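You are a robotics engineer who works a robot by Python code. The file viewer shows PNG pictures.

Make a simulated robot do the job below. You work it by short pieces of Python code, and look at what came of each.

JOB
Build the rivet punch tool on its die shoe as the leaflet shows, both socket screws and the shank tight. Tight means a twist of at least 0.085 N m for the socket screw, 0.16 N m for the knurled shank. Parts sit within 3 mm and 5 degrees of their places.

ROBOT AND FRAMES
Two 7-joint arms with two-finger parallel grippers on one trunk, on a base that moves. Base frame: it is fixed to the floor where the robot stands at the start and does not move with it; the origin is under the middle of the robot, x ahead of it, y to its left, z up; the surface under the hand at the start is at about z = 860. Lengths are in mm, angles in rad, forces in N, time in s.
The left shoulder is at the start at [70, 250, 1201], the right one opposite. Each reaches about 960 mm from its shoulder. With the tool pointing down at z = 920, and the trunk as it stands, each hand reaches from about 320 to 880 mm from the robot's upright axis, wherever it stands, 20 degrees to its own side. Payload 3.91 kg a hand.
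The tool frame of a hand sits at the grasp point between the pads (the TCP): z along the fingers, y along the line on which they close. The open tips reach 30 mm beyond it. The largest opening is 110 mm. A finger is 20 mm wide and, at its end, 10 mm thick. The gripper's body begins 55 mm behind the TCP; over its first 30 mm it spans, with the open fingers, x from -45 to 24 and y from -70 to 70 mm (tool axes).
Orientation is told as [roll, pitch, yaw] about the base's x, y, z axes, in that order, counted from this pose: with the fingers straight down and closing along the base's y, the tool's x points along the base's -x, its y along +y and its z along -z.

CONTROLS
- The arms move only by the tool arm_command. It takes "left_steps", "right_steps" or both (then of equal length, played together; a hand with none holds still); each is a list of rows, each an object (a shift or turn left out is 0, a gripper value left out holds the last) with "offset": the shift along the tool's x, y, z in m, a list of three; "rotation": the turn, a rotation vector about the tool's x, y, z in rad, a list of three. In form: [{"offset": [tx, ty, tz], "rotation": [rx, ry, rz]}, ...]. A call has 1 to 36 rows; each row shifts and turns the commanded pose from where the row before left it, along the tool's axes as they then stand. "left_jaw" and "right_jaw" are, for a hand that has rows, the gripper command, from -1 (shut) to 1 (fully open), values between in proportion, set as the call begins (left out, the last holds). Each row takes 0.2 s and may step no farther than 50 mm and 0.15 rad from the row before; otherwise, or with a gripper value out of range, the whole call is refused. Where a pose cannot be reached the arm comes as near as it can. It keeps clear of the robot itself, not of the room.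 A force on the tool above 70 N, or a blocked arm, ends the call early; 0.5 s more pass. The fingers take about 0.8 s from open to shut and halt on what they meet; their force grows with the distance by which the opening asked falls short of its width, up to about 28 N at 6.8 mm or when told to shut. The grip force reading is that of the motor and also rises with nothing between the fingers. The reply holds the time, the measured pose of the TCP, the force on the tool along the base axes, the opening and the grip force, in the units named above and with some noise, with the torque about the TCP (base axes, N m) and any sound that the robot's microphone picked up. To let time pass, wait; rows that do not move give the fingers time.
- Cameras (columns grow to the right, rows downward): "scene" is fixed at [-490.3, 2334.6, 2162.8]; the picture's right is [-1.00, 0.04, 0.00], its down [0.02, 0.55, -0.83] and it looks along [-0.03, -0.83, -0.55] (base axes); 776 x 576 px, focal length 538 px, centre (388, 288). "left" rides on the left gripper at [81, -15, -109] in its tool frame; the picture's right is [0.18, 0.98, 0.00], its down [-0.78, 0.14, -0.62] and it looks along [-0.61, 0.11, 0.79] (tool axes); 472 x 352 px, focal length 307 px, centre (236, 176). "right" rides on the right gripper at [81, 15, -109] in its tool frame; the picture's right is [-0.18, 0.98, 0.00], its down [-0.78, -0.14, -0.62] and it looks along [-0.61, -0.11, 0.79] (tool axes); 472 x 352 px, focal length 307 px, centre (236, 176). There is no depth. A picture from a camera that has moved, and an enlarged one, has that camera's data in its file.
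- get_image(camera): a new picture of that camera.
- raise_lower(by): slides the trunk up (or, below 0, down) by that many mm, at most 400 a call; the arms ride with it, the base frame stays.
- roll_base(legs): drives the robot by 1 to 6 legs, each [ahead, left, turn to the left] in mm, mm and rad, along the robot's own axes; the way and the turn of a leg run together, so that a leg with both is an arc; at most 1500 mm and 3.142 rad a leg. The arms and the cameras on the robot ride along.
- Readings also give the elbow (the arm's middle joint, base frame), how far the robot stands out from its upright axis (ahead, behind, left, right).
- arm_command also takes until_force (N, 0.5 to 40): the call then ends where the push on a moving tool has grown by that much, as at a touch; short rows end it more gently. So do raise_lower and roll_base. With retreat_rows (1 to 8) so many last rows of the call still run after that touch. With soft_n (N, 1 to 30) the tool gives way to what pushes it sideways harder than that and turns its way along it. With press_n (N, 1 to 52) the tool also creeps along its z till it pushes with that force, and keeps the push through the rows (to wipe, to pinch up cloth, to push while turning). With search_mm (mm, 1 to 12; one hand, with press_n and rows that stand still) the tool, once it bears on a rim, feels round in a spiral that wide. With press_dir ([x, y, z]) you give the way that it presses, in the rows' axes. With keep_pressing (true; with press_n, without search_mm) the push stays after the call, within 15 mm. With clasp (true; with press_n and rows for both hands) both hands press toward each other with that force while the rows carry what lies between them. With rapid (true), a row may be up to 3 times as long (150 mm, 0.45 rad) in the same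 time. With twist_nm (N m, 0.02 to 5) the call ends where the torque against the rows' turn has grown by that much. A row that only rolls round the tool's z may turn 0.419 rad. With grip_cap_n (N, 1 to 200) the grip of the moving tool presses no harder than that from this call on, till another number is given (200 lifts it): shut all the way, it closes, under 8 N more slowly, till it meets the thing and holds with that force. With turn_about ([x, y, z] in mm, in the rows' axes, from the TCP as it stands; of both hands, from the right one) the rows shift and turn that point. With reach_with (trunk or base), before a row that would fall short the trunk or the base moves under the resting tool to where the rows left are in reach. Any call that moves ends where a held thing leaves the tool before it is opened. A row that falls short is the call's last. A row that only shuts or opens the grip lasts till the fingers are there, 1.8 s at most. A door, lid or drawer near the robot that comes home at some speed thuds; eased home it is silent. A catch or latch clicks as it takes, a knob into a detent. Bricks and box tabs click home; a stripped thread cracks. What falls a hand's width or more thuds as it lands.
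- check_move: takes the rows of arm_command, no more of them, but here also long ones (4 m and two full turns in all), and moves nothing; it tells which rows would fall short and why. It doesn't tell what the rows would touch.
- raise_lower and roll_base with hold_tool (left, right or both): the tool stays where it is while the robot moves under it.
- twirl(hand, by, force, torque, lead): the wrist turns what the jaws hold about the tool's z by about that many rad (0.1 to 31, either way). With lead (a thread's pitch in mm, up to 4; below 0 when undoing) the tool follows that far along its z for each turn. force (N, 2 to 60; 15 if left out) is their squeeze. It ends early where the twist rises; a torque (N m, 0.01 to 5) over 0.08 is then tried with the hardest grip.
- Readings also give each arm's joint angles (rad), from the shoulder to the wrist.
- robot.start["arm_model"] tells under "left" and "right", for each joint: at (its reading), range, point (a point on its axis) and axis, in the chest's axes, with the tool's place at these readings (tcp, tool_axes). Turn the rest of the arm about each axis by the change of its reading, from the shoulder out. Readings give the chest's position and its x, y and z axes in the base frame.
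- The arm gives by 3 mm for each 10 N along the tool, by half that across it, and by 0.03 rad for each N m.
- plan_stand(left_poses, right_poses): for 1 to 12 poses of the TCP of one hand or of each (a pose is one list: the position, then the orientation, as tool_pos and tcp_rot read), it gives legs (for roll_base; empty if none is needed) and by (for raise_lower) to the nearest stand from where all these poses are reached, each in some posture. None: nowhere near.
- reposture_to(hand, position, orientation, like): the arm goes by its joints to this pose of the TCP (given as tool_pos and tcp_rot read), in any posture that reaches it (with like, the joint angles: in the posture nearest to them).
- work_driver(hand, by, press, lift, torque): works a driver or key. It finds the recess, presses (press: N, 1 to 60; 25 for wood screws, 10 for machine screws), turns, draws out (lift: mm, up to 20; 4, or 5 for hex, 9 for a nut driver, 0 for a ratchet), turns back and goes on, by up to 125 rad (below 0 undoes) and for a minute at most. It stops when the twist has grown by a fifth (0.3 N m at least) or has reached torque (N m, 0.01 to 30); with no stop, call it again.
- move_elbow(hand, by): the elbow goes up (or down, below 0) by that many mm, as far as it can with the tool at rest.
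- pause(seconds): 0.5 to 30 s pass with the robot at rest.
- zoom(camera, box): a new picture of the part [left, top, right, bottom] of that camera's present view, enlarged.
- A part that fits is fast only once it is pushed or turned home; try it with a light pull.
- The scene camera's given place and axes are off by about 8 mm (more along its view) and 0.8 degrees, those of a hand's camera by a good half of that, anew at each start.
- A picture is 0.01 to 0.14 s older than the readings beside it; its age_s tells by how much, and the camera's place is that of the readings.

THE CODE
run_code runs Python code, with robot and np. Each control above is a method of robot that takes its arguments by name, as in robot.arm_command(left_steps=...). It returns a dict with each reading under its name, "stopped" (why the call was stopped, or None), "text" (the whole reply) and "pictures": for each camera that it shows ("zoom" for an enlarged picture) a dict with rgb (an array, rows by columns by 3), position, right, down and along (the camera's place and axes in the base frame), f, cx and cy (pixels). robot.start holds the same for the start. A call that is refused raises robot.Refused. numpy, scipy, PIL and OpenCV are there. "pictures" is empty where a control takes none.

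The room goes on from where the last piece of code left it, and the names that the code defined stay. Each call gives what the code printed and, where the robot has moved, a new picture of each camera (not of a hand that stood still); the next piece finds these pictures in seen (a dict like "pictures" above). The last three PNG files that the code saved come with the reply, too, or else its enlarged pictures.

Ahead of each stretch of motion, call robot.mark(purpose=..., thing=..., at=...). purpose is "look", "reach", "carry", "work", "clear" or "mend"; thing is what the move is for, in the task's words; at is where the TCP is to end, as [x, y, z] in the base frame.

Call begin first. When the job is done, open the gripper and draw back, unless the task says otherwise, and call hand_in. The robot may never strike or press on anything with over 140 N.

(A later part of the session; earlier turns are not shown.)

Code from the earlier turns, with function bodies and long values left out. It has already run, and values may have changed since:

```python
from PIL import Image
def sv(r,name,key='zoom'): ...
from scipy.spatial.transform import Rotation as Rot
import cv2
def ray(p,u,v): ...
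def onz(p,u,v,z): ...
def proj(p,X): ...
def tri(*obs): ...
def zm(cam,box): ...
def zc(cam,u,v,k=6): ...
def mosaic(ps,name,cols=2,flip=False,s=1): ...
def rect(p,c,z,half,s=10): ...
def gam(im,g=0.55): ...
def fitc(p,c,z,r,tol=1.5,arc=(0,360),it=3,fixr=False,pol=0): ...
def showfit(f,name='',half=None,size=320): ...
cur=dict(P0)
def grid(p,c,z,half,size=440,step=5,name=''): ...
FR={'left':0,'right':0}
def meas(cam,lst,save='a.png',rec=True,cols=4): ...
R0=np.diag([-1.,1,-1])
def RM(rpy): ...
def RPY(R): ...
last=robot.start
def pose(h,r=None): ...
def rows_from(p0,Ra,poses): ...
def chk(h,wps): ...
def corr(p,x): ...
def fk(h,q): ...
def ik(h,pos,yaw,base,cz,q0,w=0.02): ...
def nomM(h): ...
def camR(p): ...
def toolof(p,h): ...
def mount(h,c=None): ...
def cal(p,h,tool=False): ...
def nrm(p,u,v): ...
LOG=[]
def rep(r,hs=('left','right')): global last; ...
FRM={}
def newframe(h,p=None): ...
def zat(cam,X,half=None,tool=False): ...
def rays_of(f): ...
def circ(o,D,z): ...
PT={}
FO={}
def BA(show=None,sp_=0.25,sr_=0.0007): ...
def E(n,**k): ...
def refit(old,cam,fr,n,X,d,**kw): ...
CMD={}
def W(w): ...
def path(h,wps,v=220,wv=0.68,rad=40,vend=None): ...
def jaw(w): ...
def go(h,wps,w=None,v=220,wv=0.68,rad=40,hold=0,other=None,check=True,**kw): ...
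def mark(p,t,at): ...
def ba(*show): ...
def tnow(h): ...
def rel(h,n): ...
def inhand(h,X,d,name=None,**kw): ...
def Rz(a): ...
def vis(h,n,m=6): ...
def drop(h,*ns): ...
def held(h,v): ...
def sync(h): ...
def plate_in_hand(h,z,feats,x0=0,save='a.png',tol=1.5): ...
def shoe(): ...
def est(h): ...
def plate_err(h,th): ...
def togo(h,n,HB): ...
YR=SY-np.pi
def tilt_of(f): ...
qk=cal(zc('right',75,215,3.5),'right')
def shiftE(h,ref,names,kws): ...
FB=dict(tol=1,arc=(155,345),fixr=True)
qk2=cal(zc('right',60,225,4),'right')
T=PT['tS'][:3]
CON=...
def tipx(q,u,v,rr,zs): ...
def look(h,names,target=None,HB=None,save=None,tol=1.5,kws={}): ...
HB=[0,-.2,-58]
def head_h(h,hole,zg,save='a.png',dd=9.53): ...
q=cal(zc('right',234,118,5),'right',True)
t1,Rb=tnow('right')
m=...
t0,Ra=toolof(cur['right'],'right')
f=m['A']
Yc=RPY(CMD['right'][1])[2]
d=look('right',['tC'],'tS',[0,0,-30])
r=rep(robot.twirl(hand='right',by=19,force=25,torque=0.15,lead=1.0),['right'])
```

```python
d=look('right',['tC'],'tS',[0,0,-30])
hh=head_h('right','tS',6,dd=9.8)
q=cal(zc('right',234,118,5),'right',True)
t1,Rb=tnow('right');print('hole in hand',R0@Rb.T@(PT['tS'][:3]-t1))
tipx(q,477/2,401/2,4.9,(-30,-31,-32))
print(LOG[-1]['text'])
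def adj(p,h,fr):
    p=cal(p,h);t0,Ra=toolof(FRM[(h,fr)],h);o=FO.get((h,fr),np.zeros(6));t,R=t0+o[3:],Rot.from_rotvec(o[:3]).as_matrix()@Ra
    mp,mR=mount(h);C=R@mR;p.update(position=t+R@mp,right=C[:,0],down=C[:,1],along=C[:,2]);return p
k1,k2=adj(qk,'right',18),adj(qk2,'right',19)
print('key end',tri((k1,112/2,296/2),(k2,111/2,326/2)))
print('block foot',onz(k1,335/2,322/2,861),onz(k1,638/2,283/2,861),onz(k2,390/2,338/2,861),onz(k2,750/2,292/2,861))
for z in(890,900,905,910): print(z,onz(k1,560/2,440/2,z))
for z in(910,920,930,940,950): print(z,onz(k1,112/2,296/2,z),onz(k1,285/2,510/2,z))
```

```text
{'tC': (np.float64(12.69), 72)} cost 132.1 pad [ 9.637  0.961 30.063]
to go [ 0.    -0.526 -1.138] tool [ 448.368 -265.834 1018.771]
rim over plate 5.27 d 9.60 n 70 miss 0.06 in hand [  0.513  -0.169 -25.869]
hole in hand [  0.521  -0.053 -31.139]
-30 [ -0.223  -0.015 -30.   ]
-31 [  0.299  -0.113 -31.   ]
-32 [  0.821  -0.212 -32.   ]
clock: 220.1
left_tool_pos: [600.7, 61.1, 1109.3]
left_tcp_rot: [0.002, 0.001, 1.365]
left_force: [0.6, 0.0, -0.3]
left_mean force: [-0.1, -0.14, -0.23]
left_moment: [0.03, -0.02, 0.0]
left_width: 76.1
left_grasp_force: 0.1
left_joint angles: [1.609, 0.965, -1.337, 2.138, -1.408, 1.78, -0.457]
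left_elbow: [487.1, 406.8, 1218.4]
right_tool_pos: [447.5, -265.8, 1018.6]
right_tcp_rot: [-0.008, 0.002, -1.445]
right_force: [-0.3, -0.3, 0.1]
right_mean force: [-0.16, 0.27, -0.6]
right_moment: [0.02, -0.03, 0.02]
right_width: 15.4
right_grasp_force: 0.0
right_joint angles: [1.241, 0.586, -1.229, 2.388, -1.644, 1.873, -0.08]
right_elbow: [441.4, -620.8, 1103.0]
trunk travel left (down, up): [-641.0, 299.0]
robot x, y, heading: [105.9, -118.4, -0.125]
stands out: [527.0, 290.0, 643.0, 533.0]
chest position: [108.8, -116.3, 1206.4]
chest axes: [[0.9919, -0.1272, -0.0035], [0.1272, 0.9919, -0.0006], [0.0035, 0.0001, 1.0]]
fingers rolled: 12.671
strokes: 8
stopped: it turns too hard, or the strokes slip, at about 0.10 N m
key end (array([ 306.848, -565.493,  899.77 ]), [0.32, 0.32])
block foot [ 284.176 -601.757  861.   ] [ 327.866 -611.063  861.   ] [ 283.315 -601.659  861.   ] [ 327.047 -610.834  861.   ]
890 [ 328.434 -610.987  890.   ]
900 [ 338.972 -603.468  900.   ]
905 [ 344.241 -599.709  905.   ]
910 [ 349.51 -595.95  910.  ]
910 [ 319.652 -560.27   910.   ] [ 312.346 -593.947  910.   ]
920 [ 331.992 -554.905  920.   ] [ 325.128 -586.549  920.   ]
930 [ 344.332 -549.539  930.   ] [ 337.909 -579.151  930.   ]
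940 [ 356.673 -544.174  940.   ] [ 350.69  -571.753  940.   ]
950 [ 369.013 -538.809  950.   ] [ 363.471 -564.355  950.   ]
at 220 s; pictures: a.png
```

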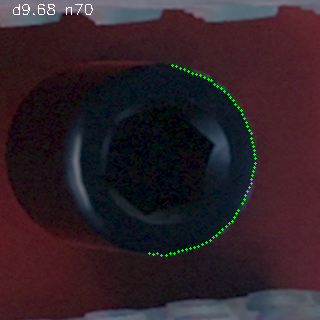

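```python
Mz=np.array([r['right_moment'][2] for r in LOG if r.get('right_grasp_force',9)<1]);print('rest',Mz.mean(),Mz.std(),len(Mz))
def hexang(h,hole,zt=5.7,save=None):
    t0,Ra=toolof(cur[h],h);X=t0+Ra@R0@[0.3,0,-25.5]
    p=zat(h,X,half=8);im=gam(rect(p,X,X[2],7,30),.35)
    return im
im0=hexang('right','tS')
c=CMD['right'][0];R=CMD['right'][1]
mark('work','first socket screw',c)
r=go('right',[],w=0)
r=go('right',[(c,Rz(-0.33)@R)],wv=0.3)
ms=[r['right_moment'][2]]
for i in range(9):
    r=robot.pause(seconds=0.5);ms.append(r['right_moment'][2])
rep(r,['right']);print(ms,np.mean(ms))
newframe('right');mosaic([im0,hexang('right','tS')],'a.png',2)
```

```text
rest -2.8912057932946783e-19 0.02496664441476534 60
t 220.7 stopped: None
  right [447.3, -266.1, 1018.3] [-0.01, 0.002, -1.445] F [-0.5, 1.7, 0.6] M [0.02, 0.02, 0.0] w 8.5 g 28.3 el [443.3, -617.9, 1100.4]
  > right joints allow a turn about the tool's z of: [2.967, -2.793]
  rows 1 read-cmd [-0.7  0.3 -0.5] [-1.  1.  0.]
t 222.6 stopped: None
  right [447.3, -265.8, 1018.2] [-0.011, 0.001, -1.773] F [-0.5, 1.3, 0.7] M [0.05, 0.01, 0.07] w 8.8 g 28.7 el [445.6, -636.3, 1152.5]
  > right joints allow a turn about the tool's z of: [2.793, -3.142]
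  rows 8 read-cmd [-0.7  0.6 -0.6] [-2.  0.  2.]
t 227.2 stopped: None
  right [447.3, -265.8, 1018.2] [-0.011, 0.001, -1.773] F [-0.5, 1.7, 0.3] M [0.1, 0.01, 0.01] w 8.8 g 28.2 el [445.6, -636.3, 1152.5]
[0.07, 0.01, 0.0, -0.03, 0.04, 0.03, 0.0, 0.03, 0.01, 0.01] 0.017000000000000005
frame right 29 [ 447.653 -266.724 1018.386] [-0.0111, 0.001, -1.7741] | read-cam [-0.353  0.924 -0.186] [0.0001, -0.0, 0.0011]
at 227 s; pictures: scene, right, a.png
```

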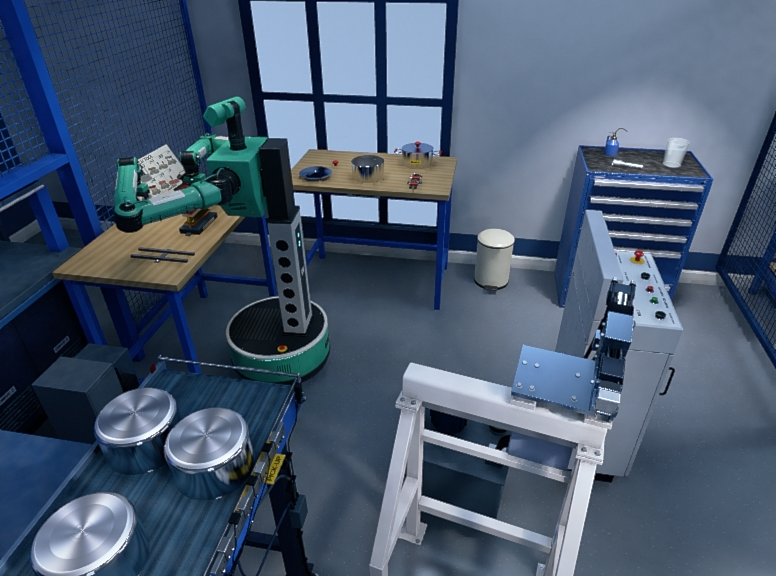

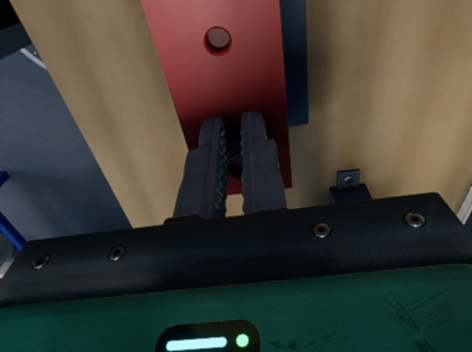

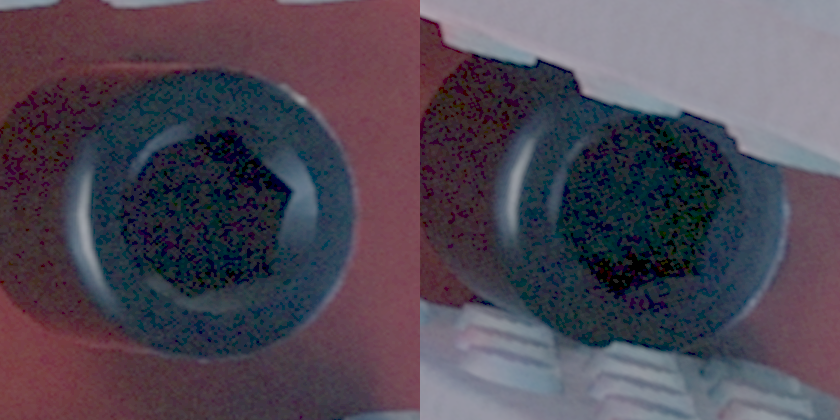

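```python
c=CMD['right'][0]
mark('clear','first socket screw',c+[0,0,30])
r=go('right',[],w=24)
b=PT['scr1'][:3]
mark('reach','second socket screw',[b[0],b[1],946])
r=go('right',[[c[0],c[1],1055,YR],[b[0]-5,b[1]+130,1050,YR],[b[0],b[1],1005,YR],[b[0],b[1],960,YR]],rad=[18,45,20],hold=1)
newframe('right')
m=meas('right',[E('scr1',tol=1.6,arc=(155,345),fixr=True),('rk2',[491.4,-544.7,907],6.6,dict(tol=1.5))],'a.png')
Image.fromarray(cv2.resize(gam(np.asarray(zc('right',245,170,3.5)['rgb'])),None,fx=2,fy=2,interpolation=cv2.INTER_CUBIC)).save('b.png')
qk3=cal(zc('right',55,185,4),'right')
Image.fromarray(cv2.resize(gam(np.asarray(qk3['rgb']),.5),None,fx=2,fy=2,interpolation=cv2.INTER_CUBIC)).save('c.png')
```

```text
t 227.8 stopped: None
  right [448.5, -266.3, 1019.0] [-0.013, 0.002, -1.776] F [-0.2, -0.1, -0.1] M [0.01, 0.0, -0.02] w 23.7 g 0.1 el [440.7, -635.9, 1156.7]
  > right joints allow a turn about the tool's z of: [2.793, -3.142]
  rows 1 read-cmd [0.5 0.1 0.2] [-4.  1. -1.]
t 231.0 stopped: None
  right [485.4, -574.7, 958.4] [0.003, 0.001, -1.773] F [0.0, -0.6, -0.3] M [0.0, 0.01, -0.01] w 23.7 g 0.1 el [170.2, -772.4, 1182.0]
  > right joints allow a turn about the tool's z of: [3.665, -2.269]
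  rows 12 read-cmd [ 1.2  3.9 -1.6] [3. 1. 4.]
frame right 30 [ 483.312 -574.613  958.082] [0.0027, -0.0015, -1.7736] | read-cam [ 2.088 -0.087  0.318] [0.0003, 0.0025, 0.0006]
scr1     [ 483.338 -577.675  920.932] d 9.49 n 72 rms 0.019
rk2      [ 490.523 -543.769  907.   ] d 6.14 n 72 rms 0.009
at 231 s; pictures: scene, right, a.png, b.png, c.png
```

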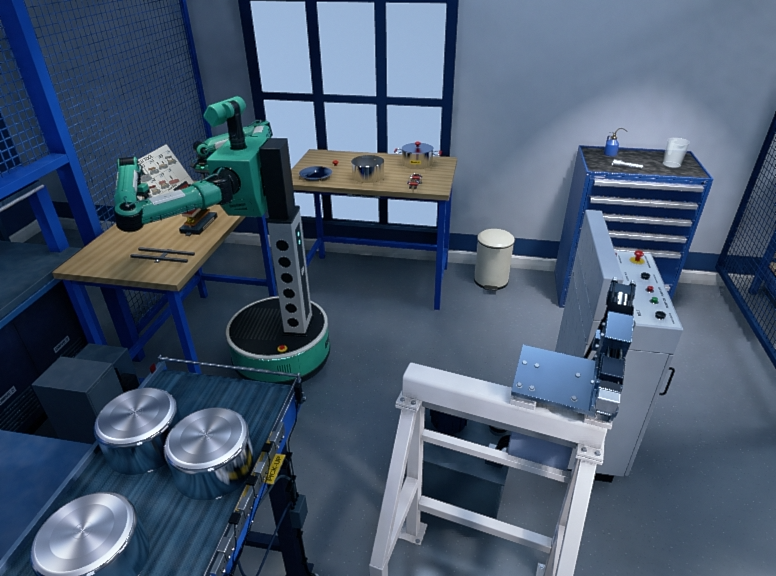

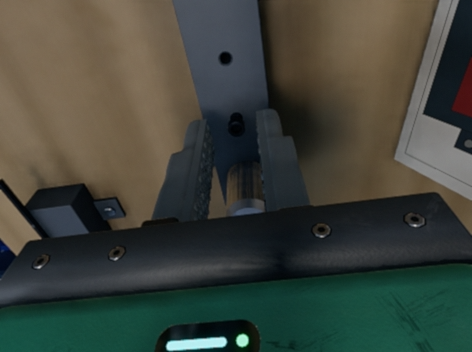

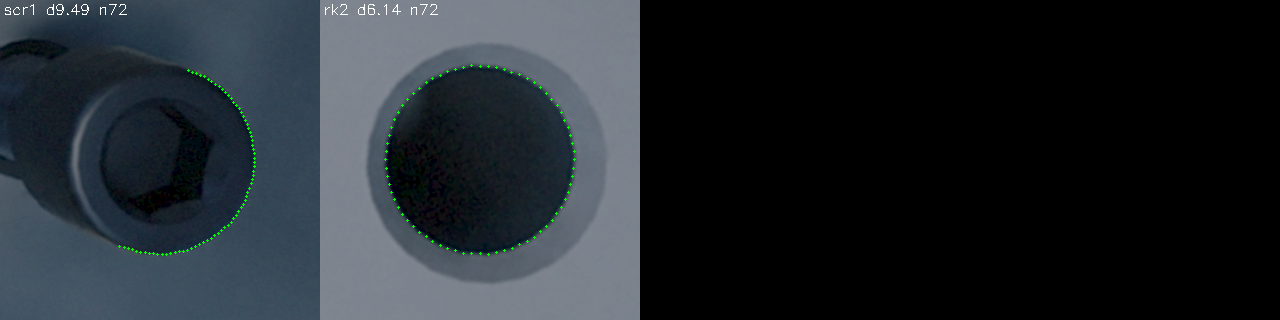

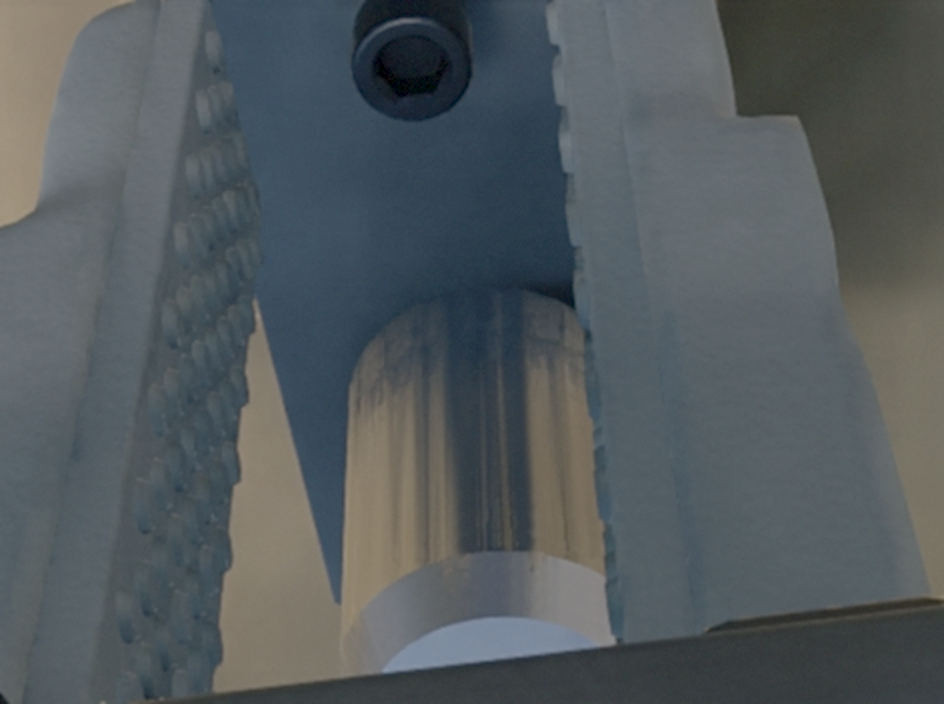

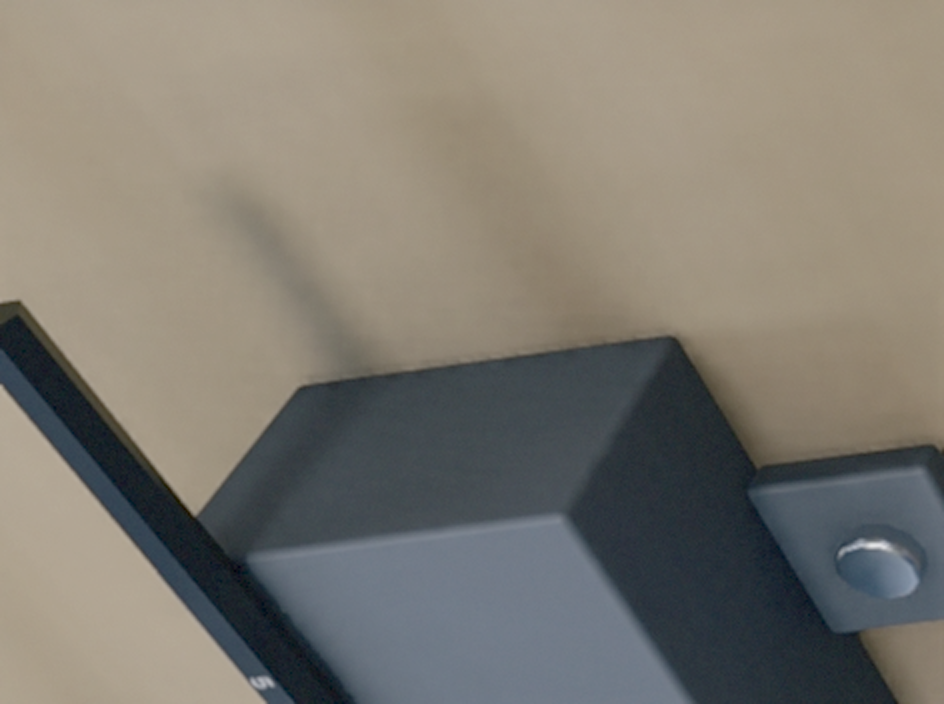

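```python
CON+=[('xy','rk2','scr2',0,.3),('z','rk2','rk1',0,.1)]
ba('scr1','rk2')
d=rel('right','scr1')+[0,0,24.9];print(d)
r=go('right',[[*(CMD['right'][0]+d*[.85,.85,1]),YR]],v=40,hold=1)
d=look('right',['rk2','scr1'],'scr1',[0,0,-24.9],save='a.png',kws={'scr1':FB});print(Rz(-YR)@d)
qk4=cal(zc('right',55,185,4),'right')
```

```text
cost 134.5 pad [ 9.635  0.953 30.063]
left rot mrad [-8.8  7.3 -1.8] t [-1.65  5.16 -1.26] sd [0.7 0.9 1.2] [0.22 0.18 0.52]
right rot mrad [ 2.4  3.1 -7.5] t [-1.42  0.37 -3.88] sd [1.2 1.2 1.1] [0.28 0.27 0.54]
 rk2     [ 491.21 -544.49  906.79] d 6.16 sd [0.36 0.47 1.3 ] 1
 scr1    [ 484.06 -578.35  920.98] d 9.49 sd [0.37 0.57 0.77] 3
[  0.015  -3.134 -12.37 ]
t 232.1 stopped: None
  right [484.9, -579.5, 947.0] [0.003, 0.001, -1.773] F [-0.4, 0.2, 1.0] M [-0.01, 0.01, -0.04] w 23.7 g 0.0 el [166.6, -771.4, 1183.8]
  > right joints allow a turn about the tool's z of: [3.665, -2.094]
  rows 5 read-cmd [ 0.7  1.8 -0.6] [3. 1. 4.]
{'rk2': (np.float64(6.16), 72), 'scr1': (np.float64(9.51), 72)} cost 141.0 pad [ 9.635  0.957 30.063]
to go [-0.288  1.72  -1.973] tool [ 483.957 -580.247  947.845]
[-1.625 -0.634 -1.973]
at 232 s; pictures: scene, right, a.png
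```

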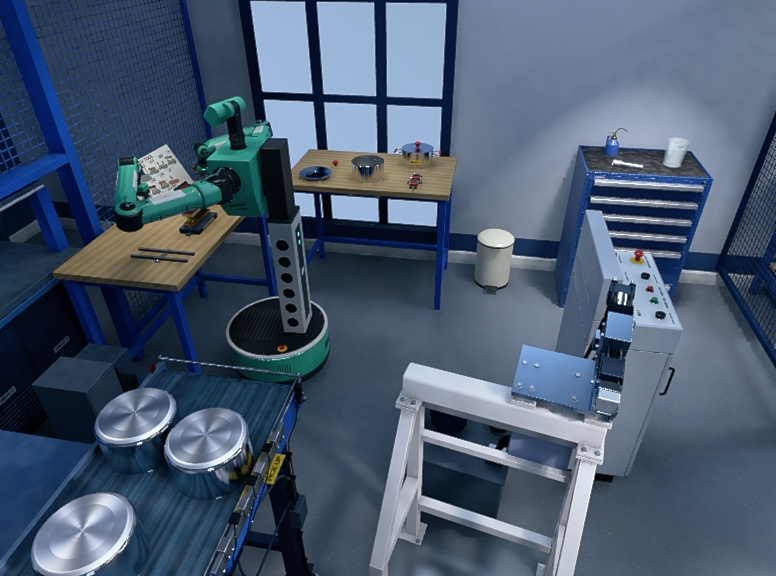

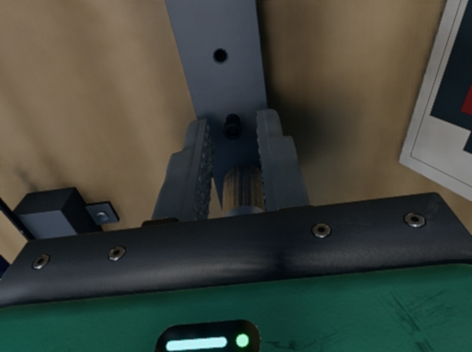

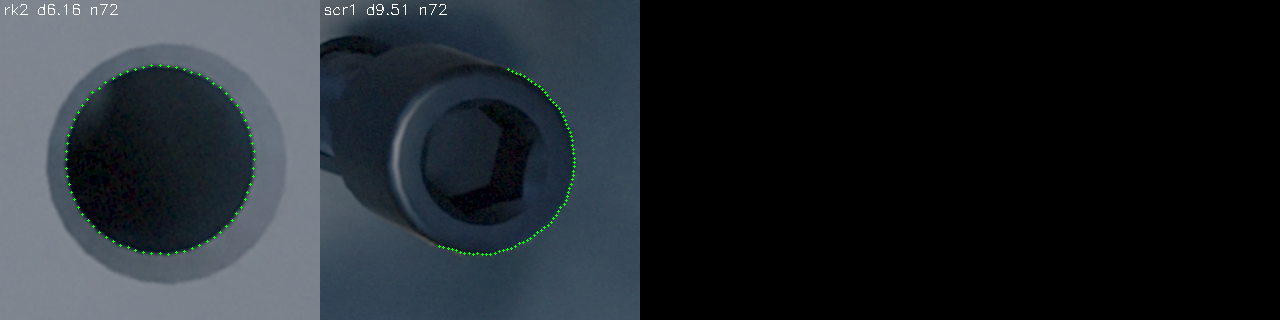

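```python
r=go('right',[[*(CMD['right'][0]+d*[.8,.8,.9]),YR]],v=20)
d=look('right',['rk2','scr1'],'scr1',[0,0,-24.9],kws={'scr1':FB});print(Rz(-YR)@d)
assert np.linalg.norm(d[:2])<1.2 and abs(d[2])<1.2
r=go('right',[],w=0)
d=look('right',['rk2'],'scr1',[0,0,0]);SH=Rz(-YR)@d;print(SH)
assert 7<r['right_width']<11
PT['tT'][:3]=2*PT['tC'][:3]-PT['tS'][:3];PT['tB'][:3]=PT['tC'][:3]+(PT['tC'][:3]-PT['tS'][:3])*70/46
T=PT['tT'][:3]
mark('carry','second socket screw',[T[0],T[1],1023])
CMD['right']=(tnow('right')[0],CMD['right'][1]);c=CMD['right'][0]
r=go('right',[[c[0],c[1],1005,YR],[c[0]-5,c[1]+110,1075,YR],[T[0],T[1],1078,YR],[T[0],T[1],1054,YR]],rad=[25,45,15],hold=2,v=190)
HB=[0,0,SH[2]-32.8]
d=look('right',['tB','tT'],'tT',HB,save='a.png')
f=inhand('right',[SH[0],0,SH[2]],9.53,tol=.8,arc=(-75,60),fixr=True)
q=cal(zc('right',234,108,4.5),'right',True)
Image.fromarray(cv2.resize(gam(np.asarray(q['rgb'])),None,fx=2,fy=2,interpolation=cv2.INTER_CUBIC)).save('b.png')
```

```text
t 232.8 stopped: None
  right [482.8, -580.0, 945.9] [0.003, -0.001, -1.773] F [-0.2, 0.0, 0.7] M [0.04, -0.03, 0.0] w 23.7 g 0.1 el [168.6, -772.6, 1182.1]
  > right joints allow a turn about the tool's z of: [3.665, -2.094]
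  rows 2 read-cmd [-1.2 -0.1  0. ] [ 3. -1.  4.]
{'rk2': (np.float64(6.13), 72), 'scr1': (np.float64(9.48), 70)} cost 142.0 pad [ 9.635  0.953 30.063]
to go [-0.102  1.436  0.23 ] tool [ 483.891 -579.85   945.637]
[-1.384 -0.394  0.23 ]
Traceback (most recent call last):
  File "code70", line 4, in <module>
    assert np.linalg.norm(d[:2])<1.2 and abs(d[2])<1.2
           ^^^^^^^^^^^^^^^^^^^^^^^^^^^^^^^^^^^^^^^^^^^
AssertionError
at 233 s; pictures: scene, 563_zoom.png, 564_zoom.png, 565_zoom.png
```

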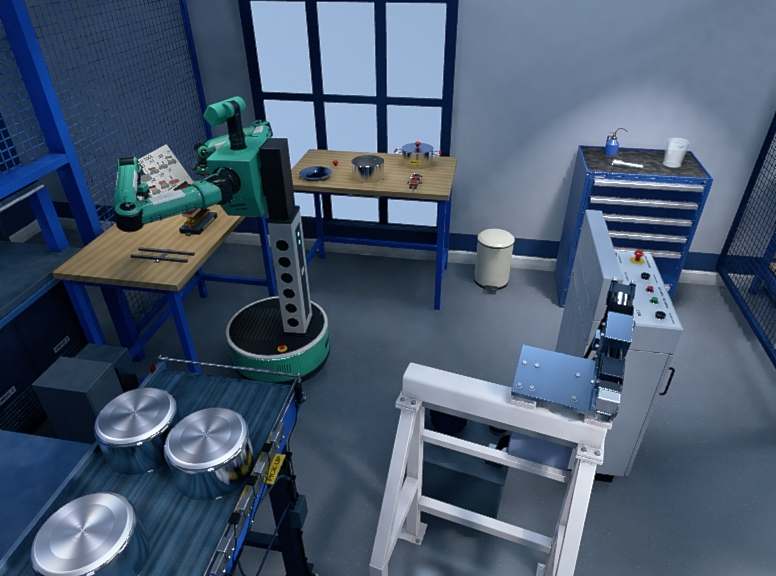

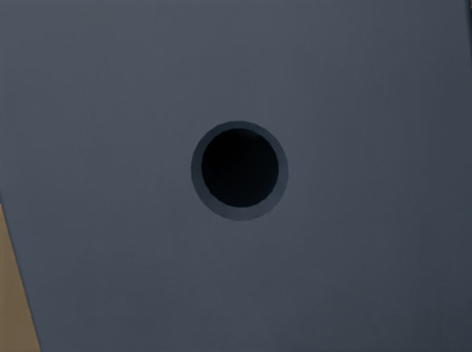

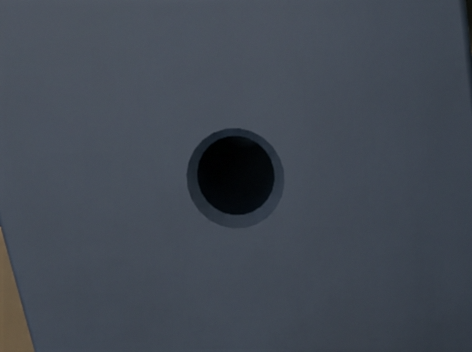

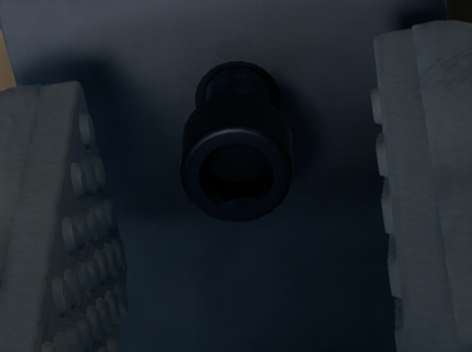

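```python
r=go('right',[[*(CMD['right'][0]+d*[.9,.9,0]),YR]],v=20)
d=look('right',['rk2','scr1'],'scr1',[0,0,-24.9],kws={'scr1':FB});print(Rz(-YR)@d)
r=go('right',[],w=0)
d=look('right',['rk2'],'scr1',[0,0,0]);SH=Rz(-YR)@d;print(SH)
assert 7<r['right_width']<11
PT['tT'][:3]=2*PT['tC'][:3]-PT['tS'][:3];PT['tB'][:3]=PT['tC'][:3]+(PT['tC'][:3]-PT['tS'][:3])*70/46
T=PT['tT'][:3]
mark('carry','second socket screw',[T[0],T[1],1023])
CMD['right']=(tnow('right')[0],CMD['right'][1]);c=CMD['right'][0]
r=go('right',[[c[0],c[1],1005,YR],[c[0]-5,c[1]+110,1075,YR],[T[0],T[1],1078,YR],[T[0],T[1],1054,YR]],rad=[25,45,15],hold=2,v=190)
HB=[0,0,SH[2]-32.8]
d=look('right',['tB','tT'],'tT',HB,save='a.png')
f=inhand('right',[SH[0],0,SH[2]],9.53,tol=.8,arc=(-75,60),fixr=True)
q=cal(zc('right',234,108,4.5),'right',True)
Image.fromarray(cv2.resize(gam(np.asarray(q['rgb'])),None,fx=2,fy=2,interpolation=cv2.INTER_CUBIC)).save('b.png')
```

```text
t 233.3 stopped: None
  right [484.9, -578.0, 946.7] [0.003, 0.001, -1.773] F [0.0, -0.7, 0.4] M [0.05, 0.02, 0.0] w 23.7 g 0.1 el [168.6, -772.6, 1182.1]
  > right joints allow a turn about the tool's z of: [3.665, -2.269]
  rows 1 read-cmd [1.  0.6 0.8] [3. 1. 4.]
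{'rk2': (np.float64(6.1), 72), 'scr1': (np.float64(9.43), 72)} cost 144.7 pad [ 9.634  0.949 30.063]
to go [0.09  0.058 0.542] tool [ 483.727 -578.341  945.309]
[-0.076  0.076  0.542]
t 233.9 stopped: None
  right [484.8, -578.5, 946.7] [0.001, 0.001, -1.773] F [0.1, -0.2, 0.0] M [0.0, 0.0, 0.02] w 9.0 g 28.2 el [168.6, -772.6, 1182.1]
  > right joints allow a turn about the tool's z of: [3.665, -2.269]
  rows 1 read-cmd [0.9 0.1 0.8] [1. 1. 4.]
{'rk2': (np.float64(6.14), 72)} cost 147.2 pad [ 9.635  0.951 30.064]
to go [ -0.054   0.43  -24.555] tool [ 484.012 -578.849  945.486]
[ -0.41   -0.141 -24.555]
t 238.4 stopped: None
  right [465.3, -176.9, 1055.2] [0.001, -0.001, -1.773] F [-0.2, -0.5, 0.0] M [0.03, 0.02, 0.05] w 9.0 g 28.6 el [506.4, -543.4, 1195.1]
  > right joints allow a turn about the tool's z of: [2.618, -3.316]
  rows 17 read-cmd [-1.7 -0.5  1.2] [ 1. -1.  4.]
{'tB': (np.float64(19.07), 71), 'tT': (np.float64(7.99), 59)} cost 147.6 pad [ 9.635  0.954 30.064]
to go [ 0.308  0.443 -9.734] tool [ 466.469 -176.671 1054.835]
in hand (fwd,left,up): [ -0.303   0.303 -24.555] d 9.46 n 57 by size [  0.277   0.195 -25.561]
at 238 s; pictures: scene, right, a.png, b.png
```

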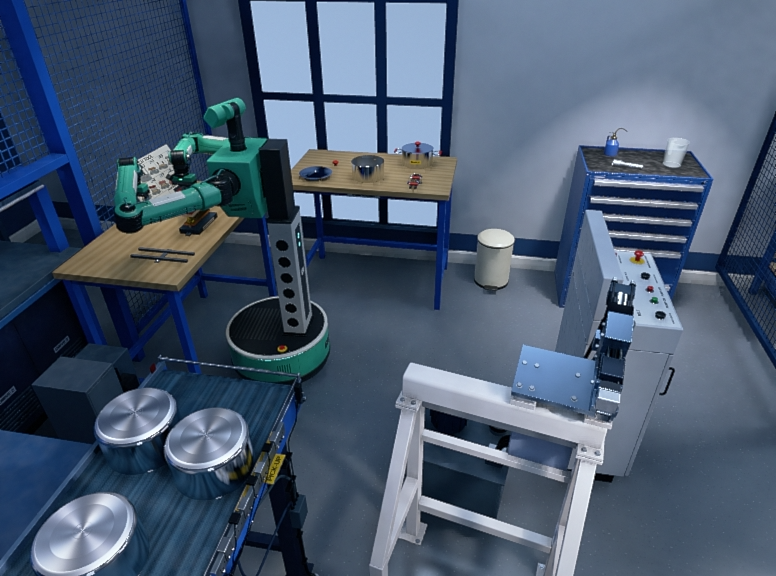

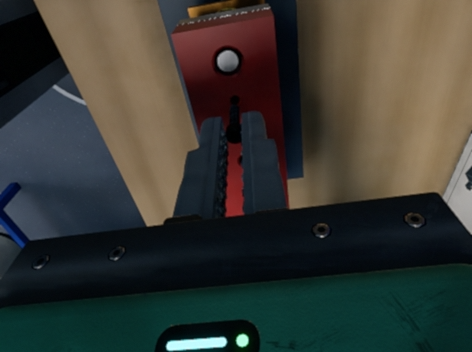

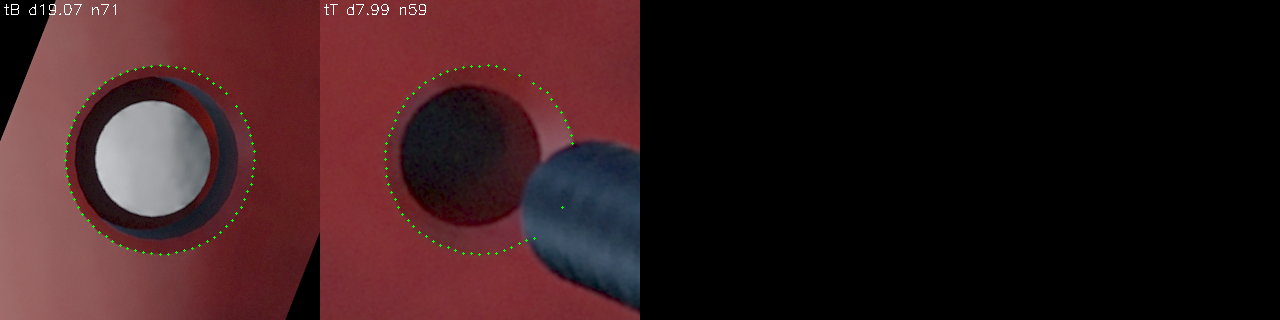

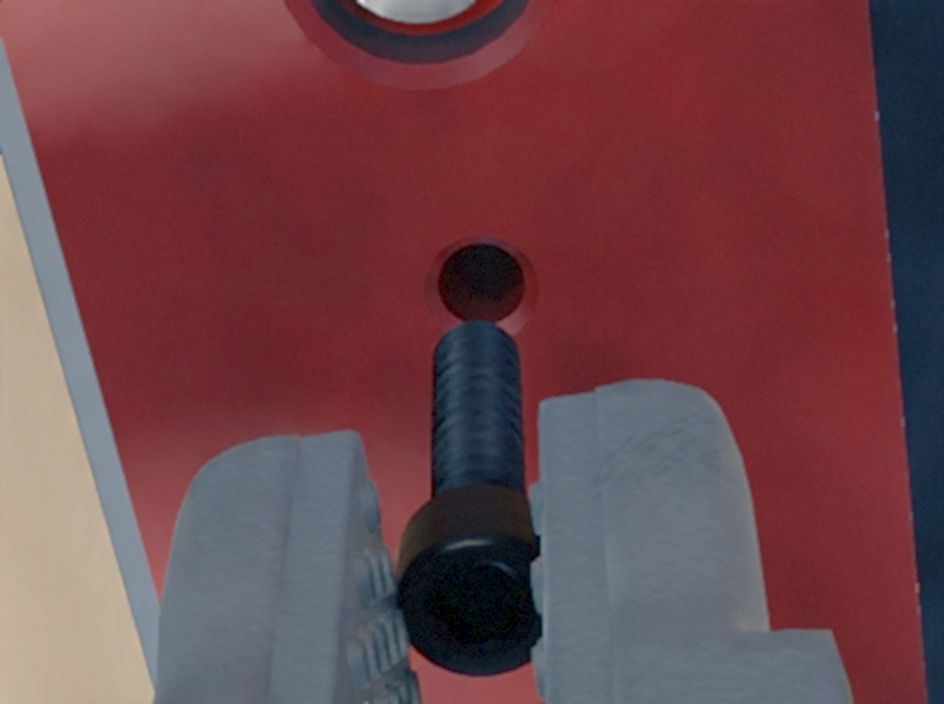

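```python
c=CMD['right'][0];e=np.array([.5,.1,0])
r=go('right',[[*(c+e+[0,0,-3]),YR],[*(c+e+[0,0,-35.5]),YR]],v=12,until_force=4,hold=1)
HH=[-.3,0,-30.3]
d=look('right',['tB'],'tT',HH)
Image.fromarray(cv2.resize(gam(np.asarray(zc('right',234,118,5)['rgb'])),None,fx=2,fy=2,interpolation=cv2.INTER_CUBIC)).save('b.png')
```

```text
t 242.0 stopped: stopped in row 16 (right hand): the force on the tool changed by as much as was asked; the commanded pose now lies on the row's line, as far along as the tool got
  right [467.3, -175.0, 1023.5] [0.001, -0.001, -1.773] F [-1.1, 0.4, -0.4] M [0.03, -0.03, -0.01] w 8.9 g 27.9 el [506.1, -540.9, 1174.9]
  > right joints allow a turn about the tool's z of: [2.618, -3.316]
  > stopped in row 16 (right hand): the force on the tool changed by as much as was asked; the commanded pose now lies on the row's line, as far along as the tool got
  rows 18 read-cmd [-0.2  1.3  5. ] [ 1. -1.  4.]
{'tB': (np.float64(19.11), 70)} cost 148.5 pad [ 9.636  0.958 30.064]
to go [-0.087 -1.029 -6.188] tool [ 466.724 -175.5   1024.307]
at 242 s; pictures: scene, right, b.png
```

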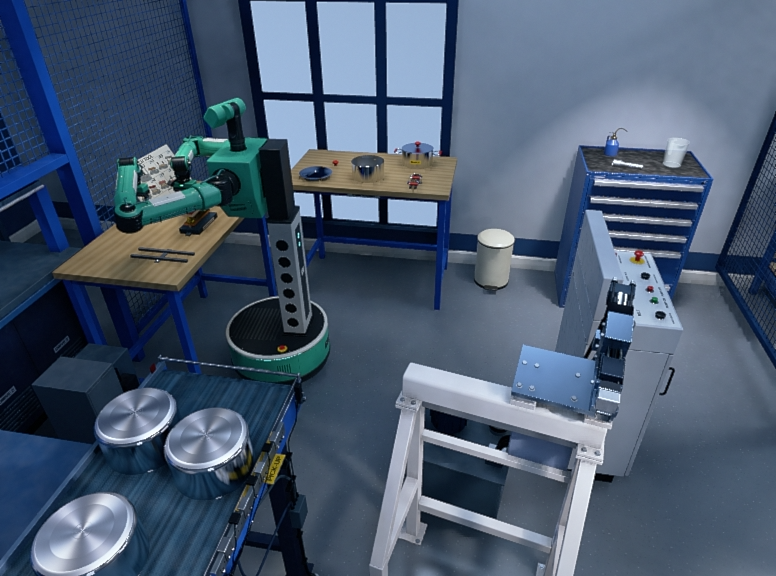

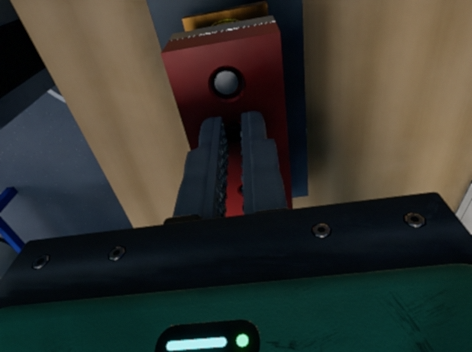

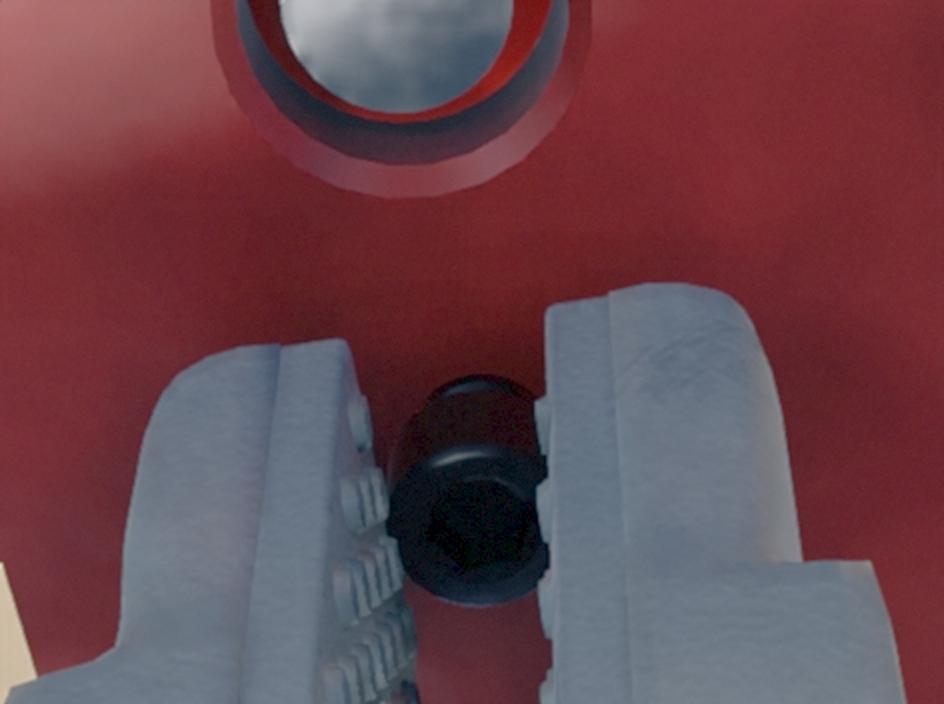

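```python
mark('work','second socket screw',CMD['right'][0]+[0,0,-5])
r=rep(robot.twirl(hand='right',by=27,force=28,lead=1.2),['right']);sync('right')
print(r['right_joint angles'])
newframe('right')
Image.fromarray(cv2.resize(gam(np.asarray(zc('right',234,118,5)['rgb'])),None,fx=2,fy=2,interpolation=cv2.INTER_CUBIC)).save('b.png')
```

```text
t 300.3 stopped: it turns too hard, or the strokes slip, at about 0.17 N m
  right [466.0, -176.1, 1021.1] [0.009, -0.018, -1.491] F [0.1, -0.3, -0.5] M [0.01, 0.0, 0.01] w 15.6 g 0.1 el [506.1, -533.6, 1141.7]
  > fingers rolled: 25.883
  > strokes: 11
  > stopped: it turns too hard, or the strokes slip, at about 0.17 N m
[1.408, 0.337, -1.388, 2.231, -1.625, 1.782, 0.094]
frame right 37 [ 467.779 -176.625 1021.685] [0.0081, -0.0147, -1.491] | read-cam [-1.779  0.525 -0.585] [0.0009, -0.0033, -0.0]
at 300 s; pictures: scene, right, b.png
```

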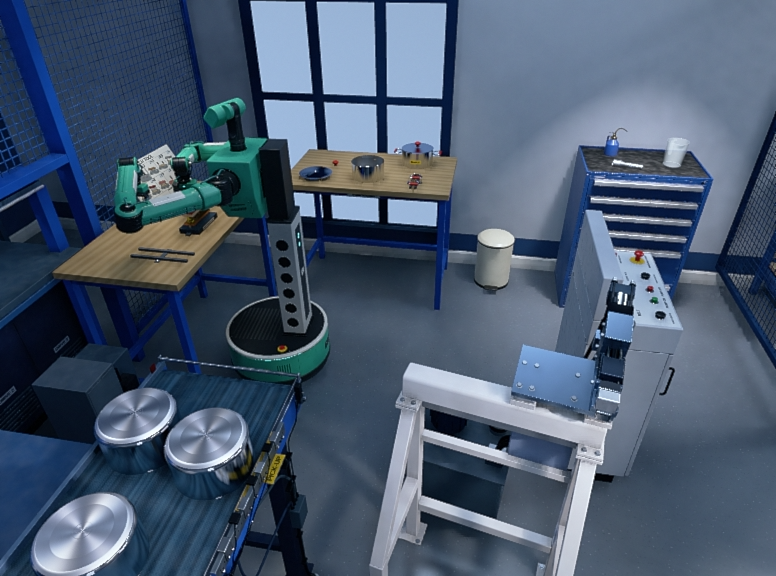

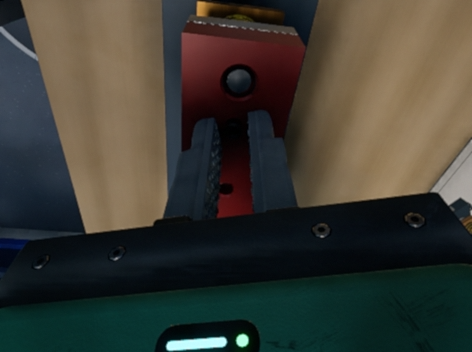

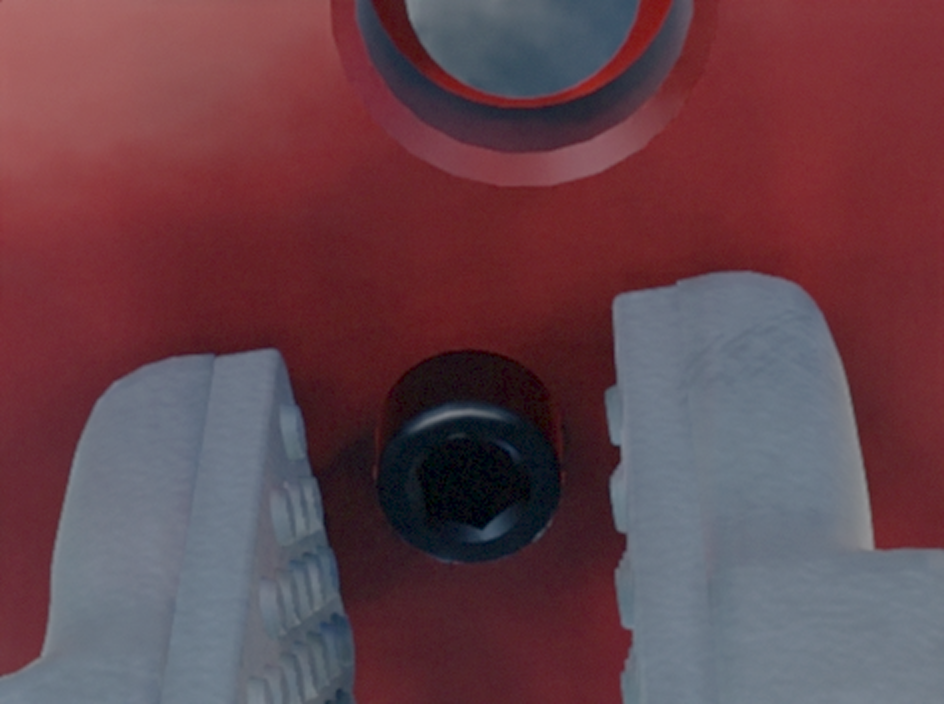

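```python
d=look('right',['tB'],'tT',[0,0,-30])
hh=head_h('right','tT',6,dd=9.7)
q=cal(zc('right',234,118,5),'right',True)
t1,Rb=tnow('right');print('hole in hand',R0@Rb.T@(PT['tT'][:3]-t1))
tipx(q,470/2,350/2,4.9,(-32,-33,-34))
k3=adj(qk3,'right',30)
print('block corner',tri((k1,560/2,440/2),(k3,565/2,517/2)),onz(k3,675/2,337/2,861),onz(k3,300/2,387/2,861))
print('key end',tri((k1,132/2,281/2),(k3,19/2,301/2),(k2,137/2,305/2)))
for z in(895,900,905,910): print(z,onz(k1,112/2,296/2,z),onz(k3,308/2,700/2,z))
for yaw in(YR,YR+np.pi,YR+1.2):
    chk('right',[[467,-176,1060,-1.49],[320,-600,1020,yaw],[301,-629,960,yaw],[301,-629,922,yaw]])
print(ik('right',[301,-629,922],YR,(108.8,-116.3,-.1275),1206,np.array(last['right_joint angles'])))
sv(robot.zoom(camera='scene',box=[180,165,270,232]),'b.png');
```

```text
{'tB': (np.float64(19.05), 71)} cost 150.7 pad [ 9.636  0.959 30.062]
to go [-0.286  0.936 -3.988] tool [ 466.861 -176.84  1021.786]
rim over plate 5.03 d 9.68 n 71 miss 0.04 in hand [ -0.947  -0.24  -28.941]
hole in hand [ -1.014  -0.243 -33.972]
-32 [ -2.163  -0.078 -32.   ]
-33 [ -1.662  -0.175 -33.   ]
-34 [ -1.161  -0.273 -34.   ]
block corner (array([ 333.52 , -607.246,  895.068]), [0.18, 0.18]) [ 327.662 -610.511  861.   ] [ 283.946 -601.092  861.   ]
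key end (array([ 303.168, -567.856,  893.547]), [0.29, 0.08, 0.34])
895 [ 301.142 -568.318  895.   ] [ 290.613 -618.722  895.   ]
900 [ 307.312 -565.635  900.   ] [ 296.98  -615.352  900.   ]
905 [ 313.482 -562.952  905.   ] [ 303.348 -611.981  905.   ]
910 [ 319.652 -560.27   910.   ] [ 309.715 -608.611  910.   ]
right right hand would fall short: row 2, 3, 4 (row 2: joint 4 at its end (1 is at the shoulder); short by 288.0 mm and 0.192 rad; another posture of the arm reaches the last pose; with reach_with the robot looks for a place from which the rows are in reach)
right right hand would fall short: row 2, 3, 4 (row 2: joint 4 at its end (1 is at the shoulder); short by 290.0 mm and 1.833 rad; another posture of the arm reaches the last pose; with reach_with the robot looks for a place from which the rows are in reach)
right right hand would fall short: row 2, 3, 4 (row 2: joint 4 at its end (1 is at the shoulder); short by 288.0 mm and 0.576 rad; another posture of the arm reaches the last pose; with reach_with the robot looks for a place from which the rows are in reach)
(array([ 1.288,  1.953, -1.709,  2.401, -1.8  ,  1.228, -1.012]), np.float64(0.02419756794716802), array([ -31.264, -730.474, 1240.87 ]))
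at 300 s; pictures: scene, a.png, b.png
```

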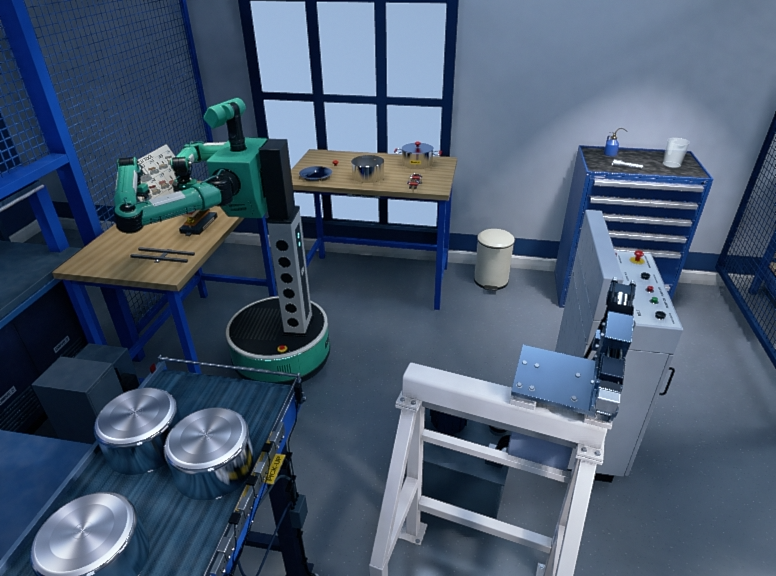

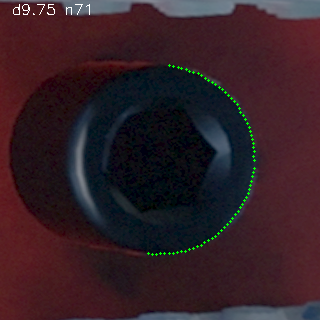

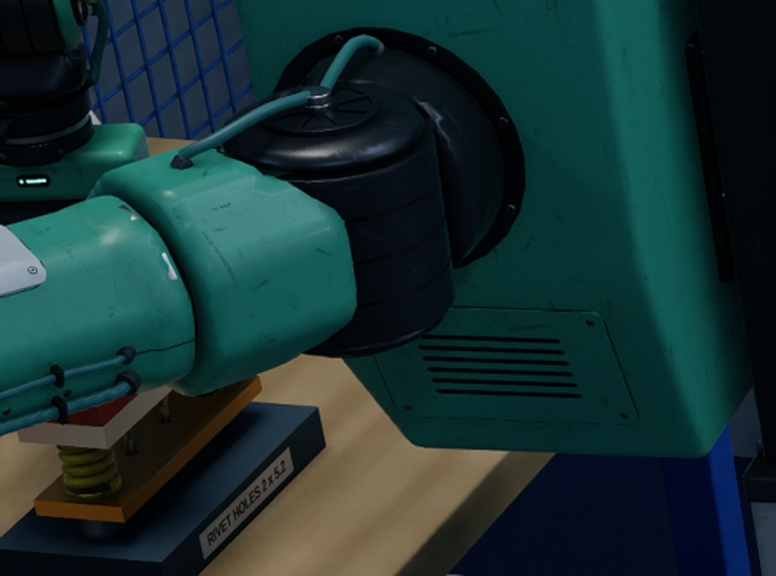

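```python
X=PT['tT'][:3]+[0,0,5.5];pT=adj(zat('right',X,8),'right',FR['right'])
c=CMD['right'][0];Yc=RPY(CMD['right'][1])[2]
mark('reach','hex key',[300,-620,920])
r=go('right',[[c[0],c[1],1060,Yc],[475,-420,1060,YR],[420,-590,1030,YR]],rad=[18,80],hold=1)
newframe('right')
m=meas('right',[('shank',PT['shank'][:3],21.4,dict(tol=3))],'a.png',rec=False)
qk5=zat('right',[298,-635,890],65)
Image.fromarray(cv2.resize(gam(np.asarray(qk5['rgb']),.5),None,fx=2,fy=2,interpolation=cv2.INTER_CUBIC)).save('c.png')
```

```text
t 303.8 stopped: None
  right [418.6, -591.6, 1028.4] [-0.002, 0.007, -1.778] F [-0.2, -0.8, 0.1] M [0.01, 0.0, -0.04] w 15.6 g 0.0 el [90.7, -770.9, 1205.0]
  > right joints allow a turn about the tool's z of: [3.665, -2.094]
  rows 13 read-cmd [-1.4 -1.6 -1.6] [-2.  7. -1.]
frame right 39 [ 419.247 -591.801 1026.209] [-0.0052, 0.0058, -1.7786] | read-cam [-0.647  0.201  2.191] [0.0032, 0.0012, 0.0006]
shank    [ 472.867 -615.476  960.   ] d 20.45 n 72 rms 0.019
at 304 s; pictures: scene, right, a.png, c.png
```

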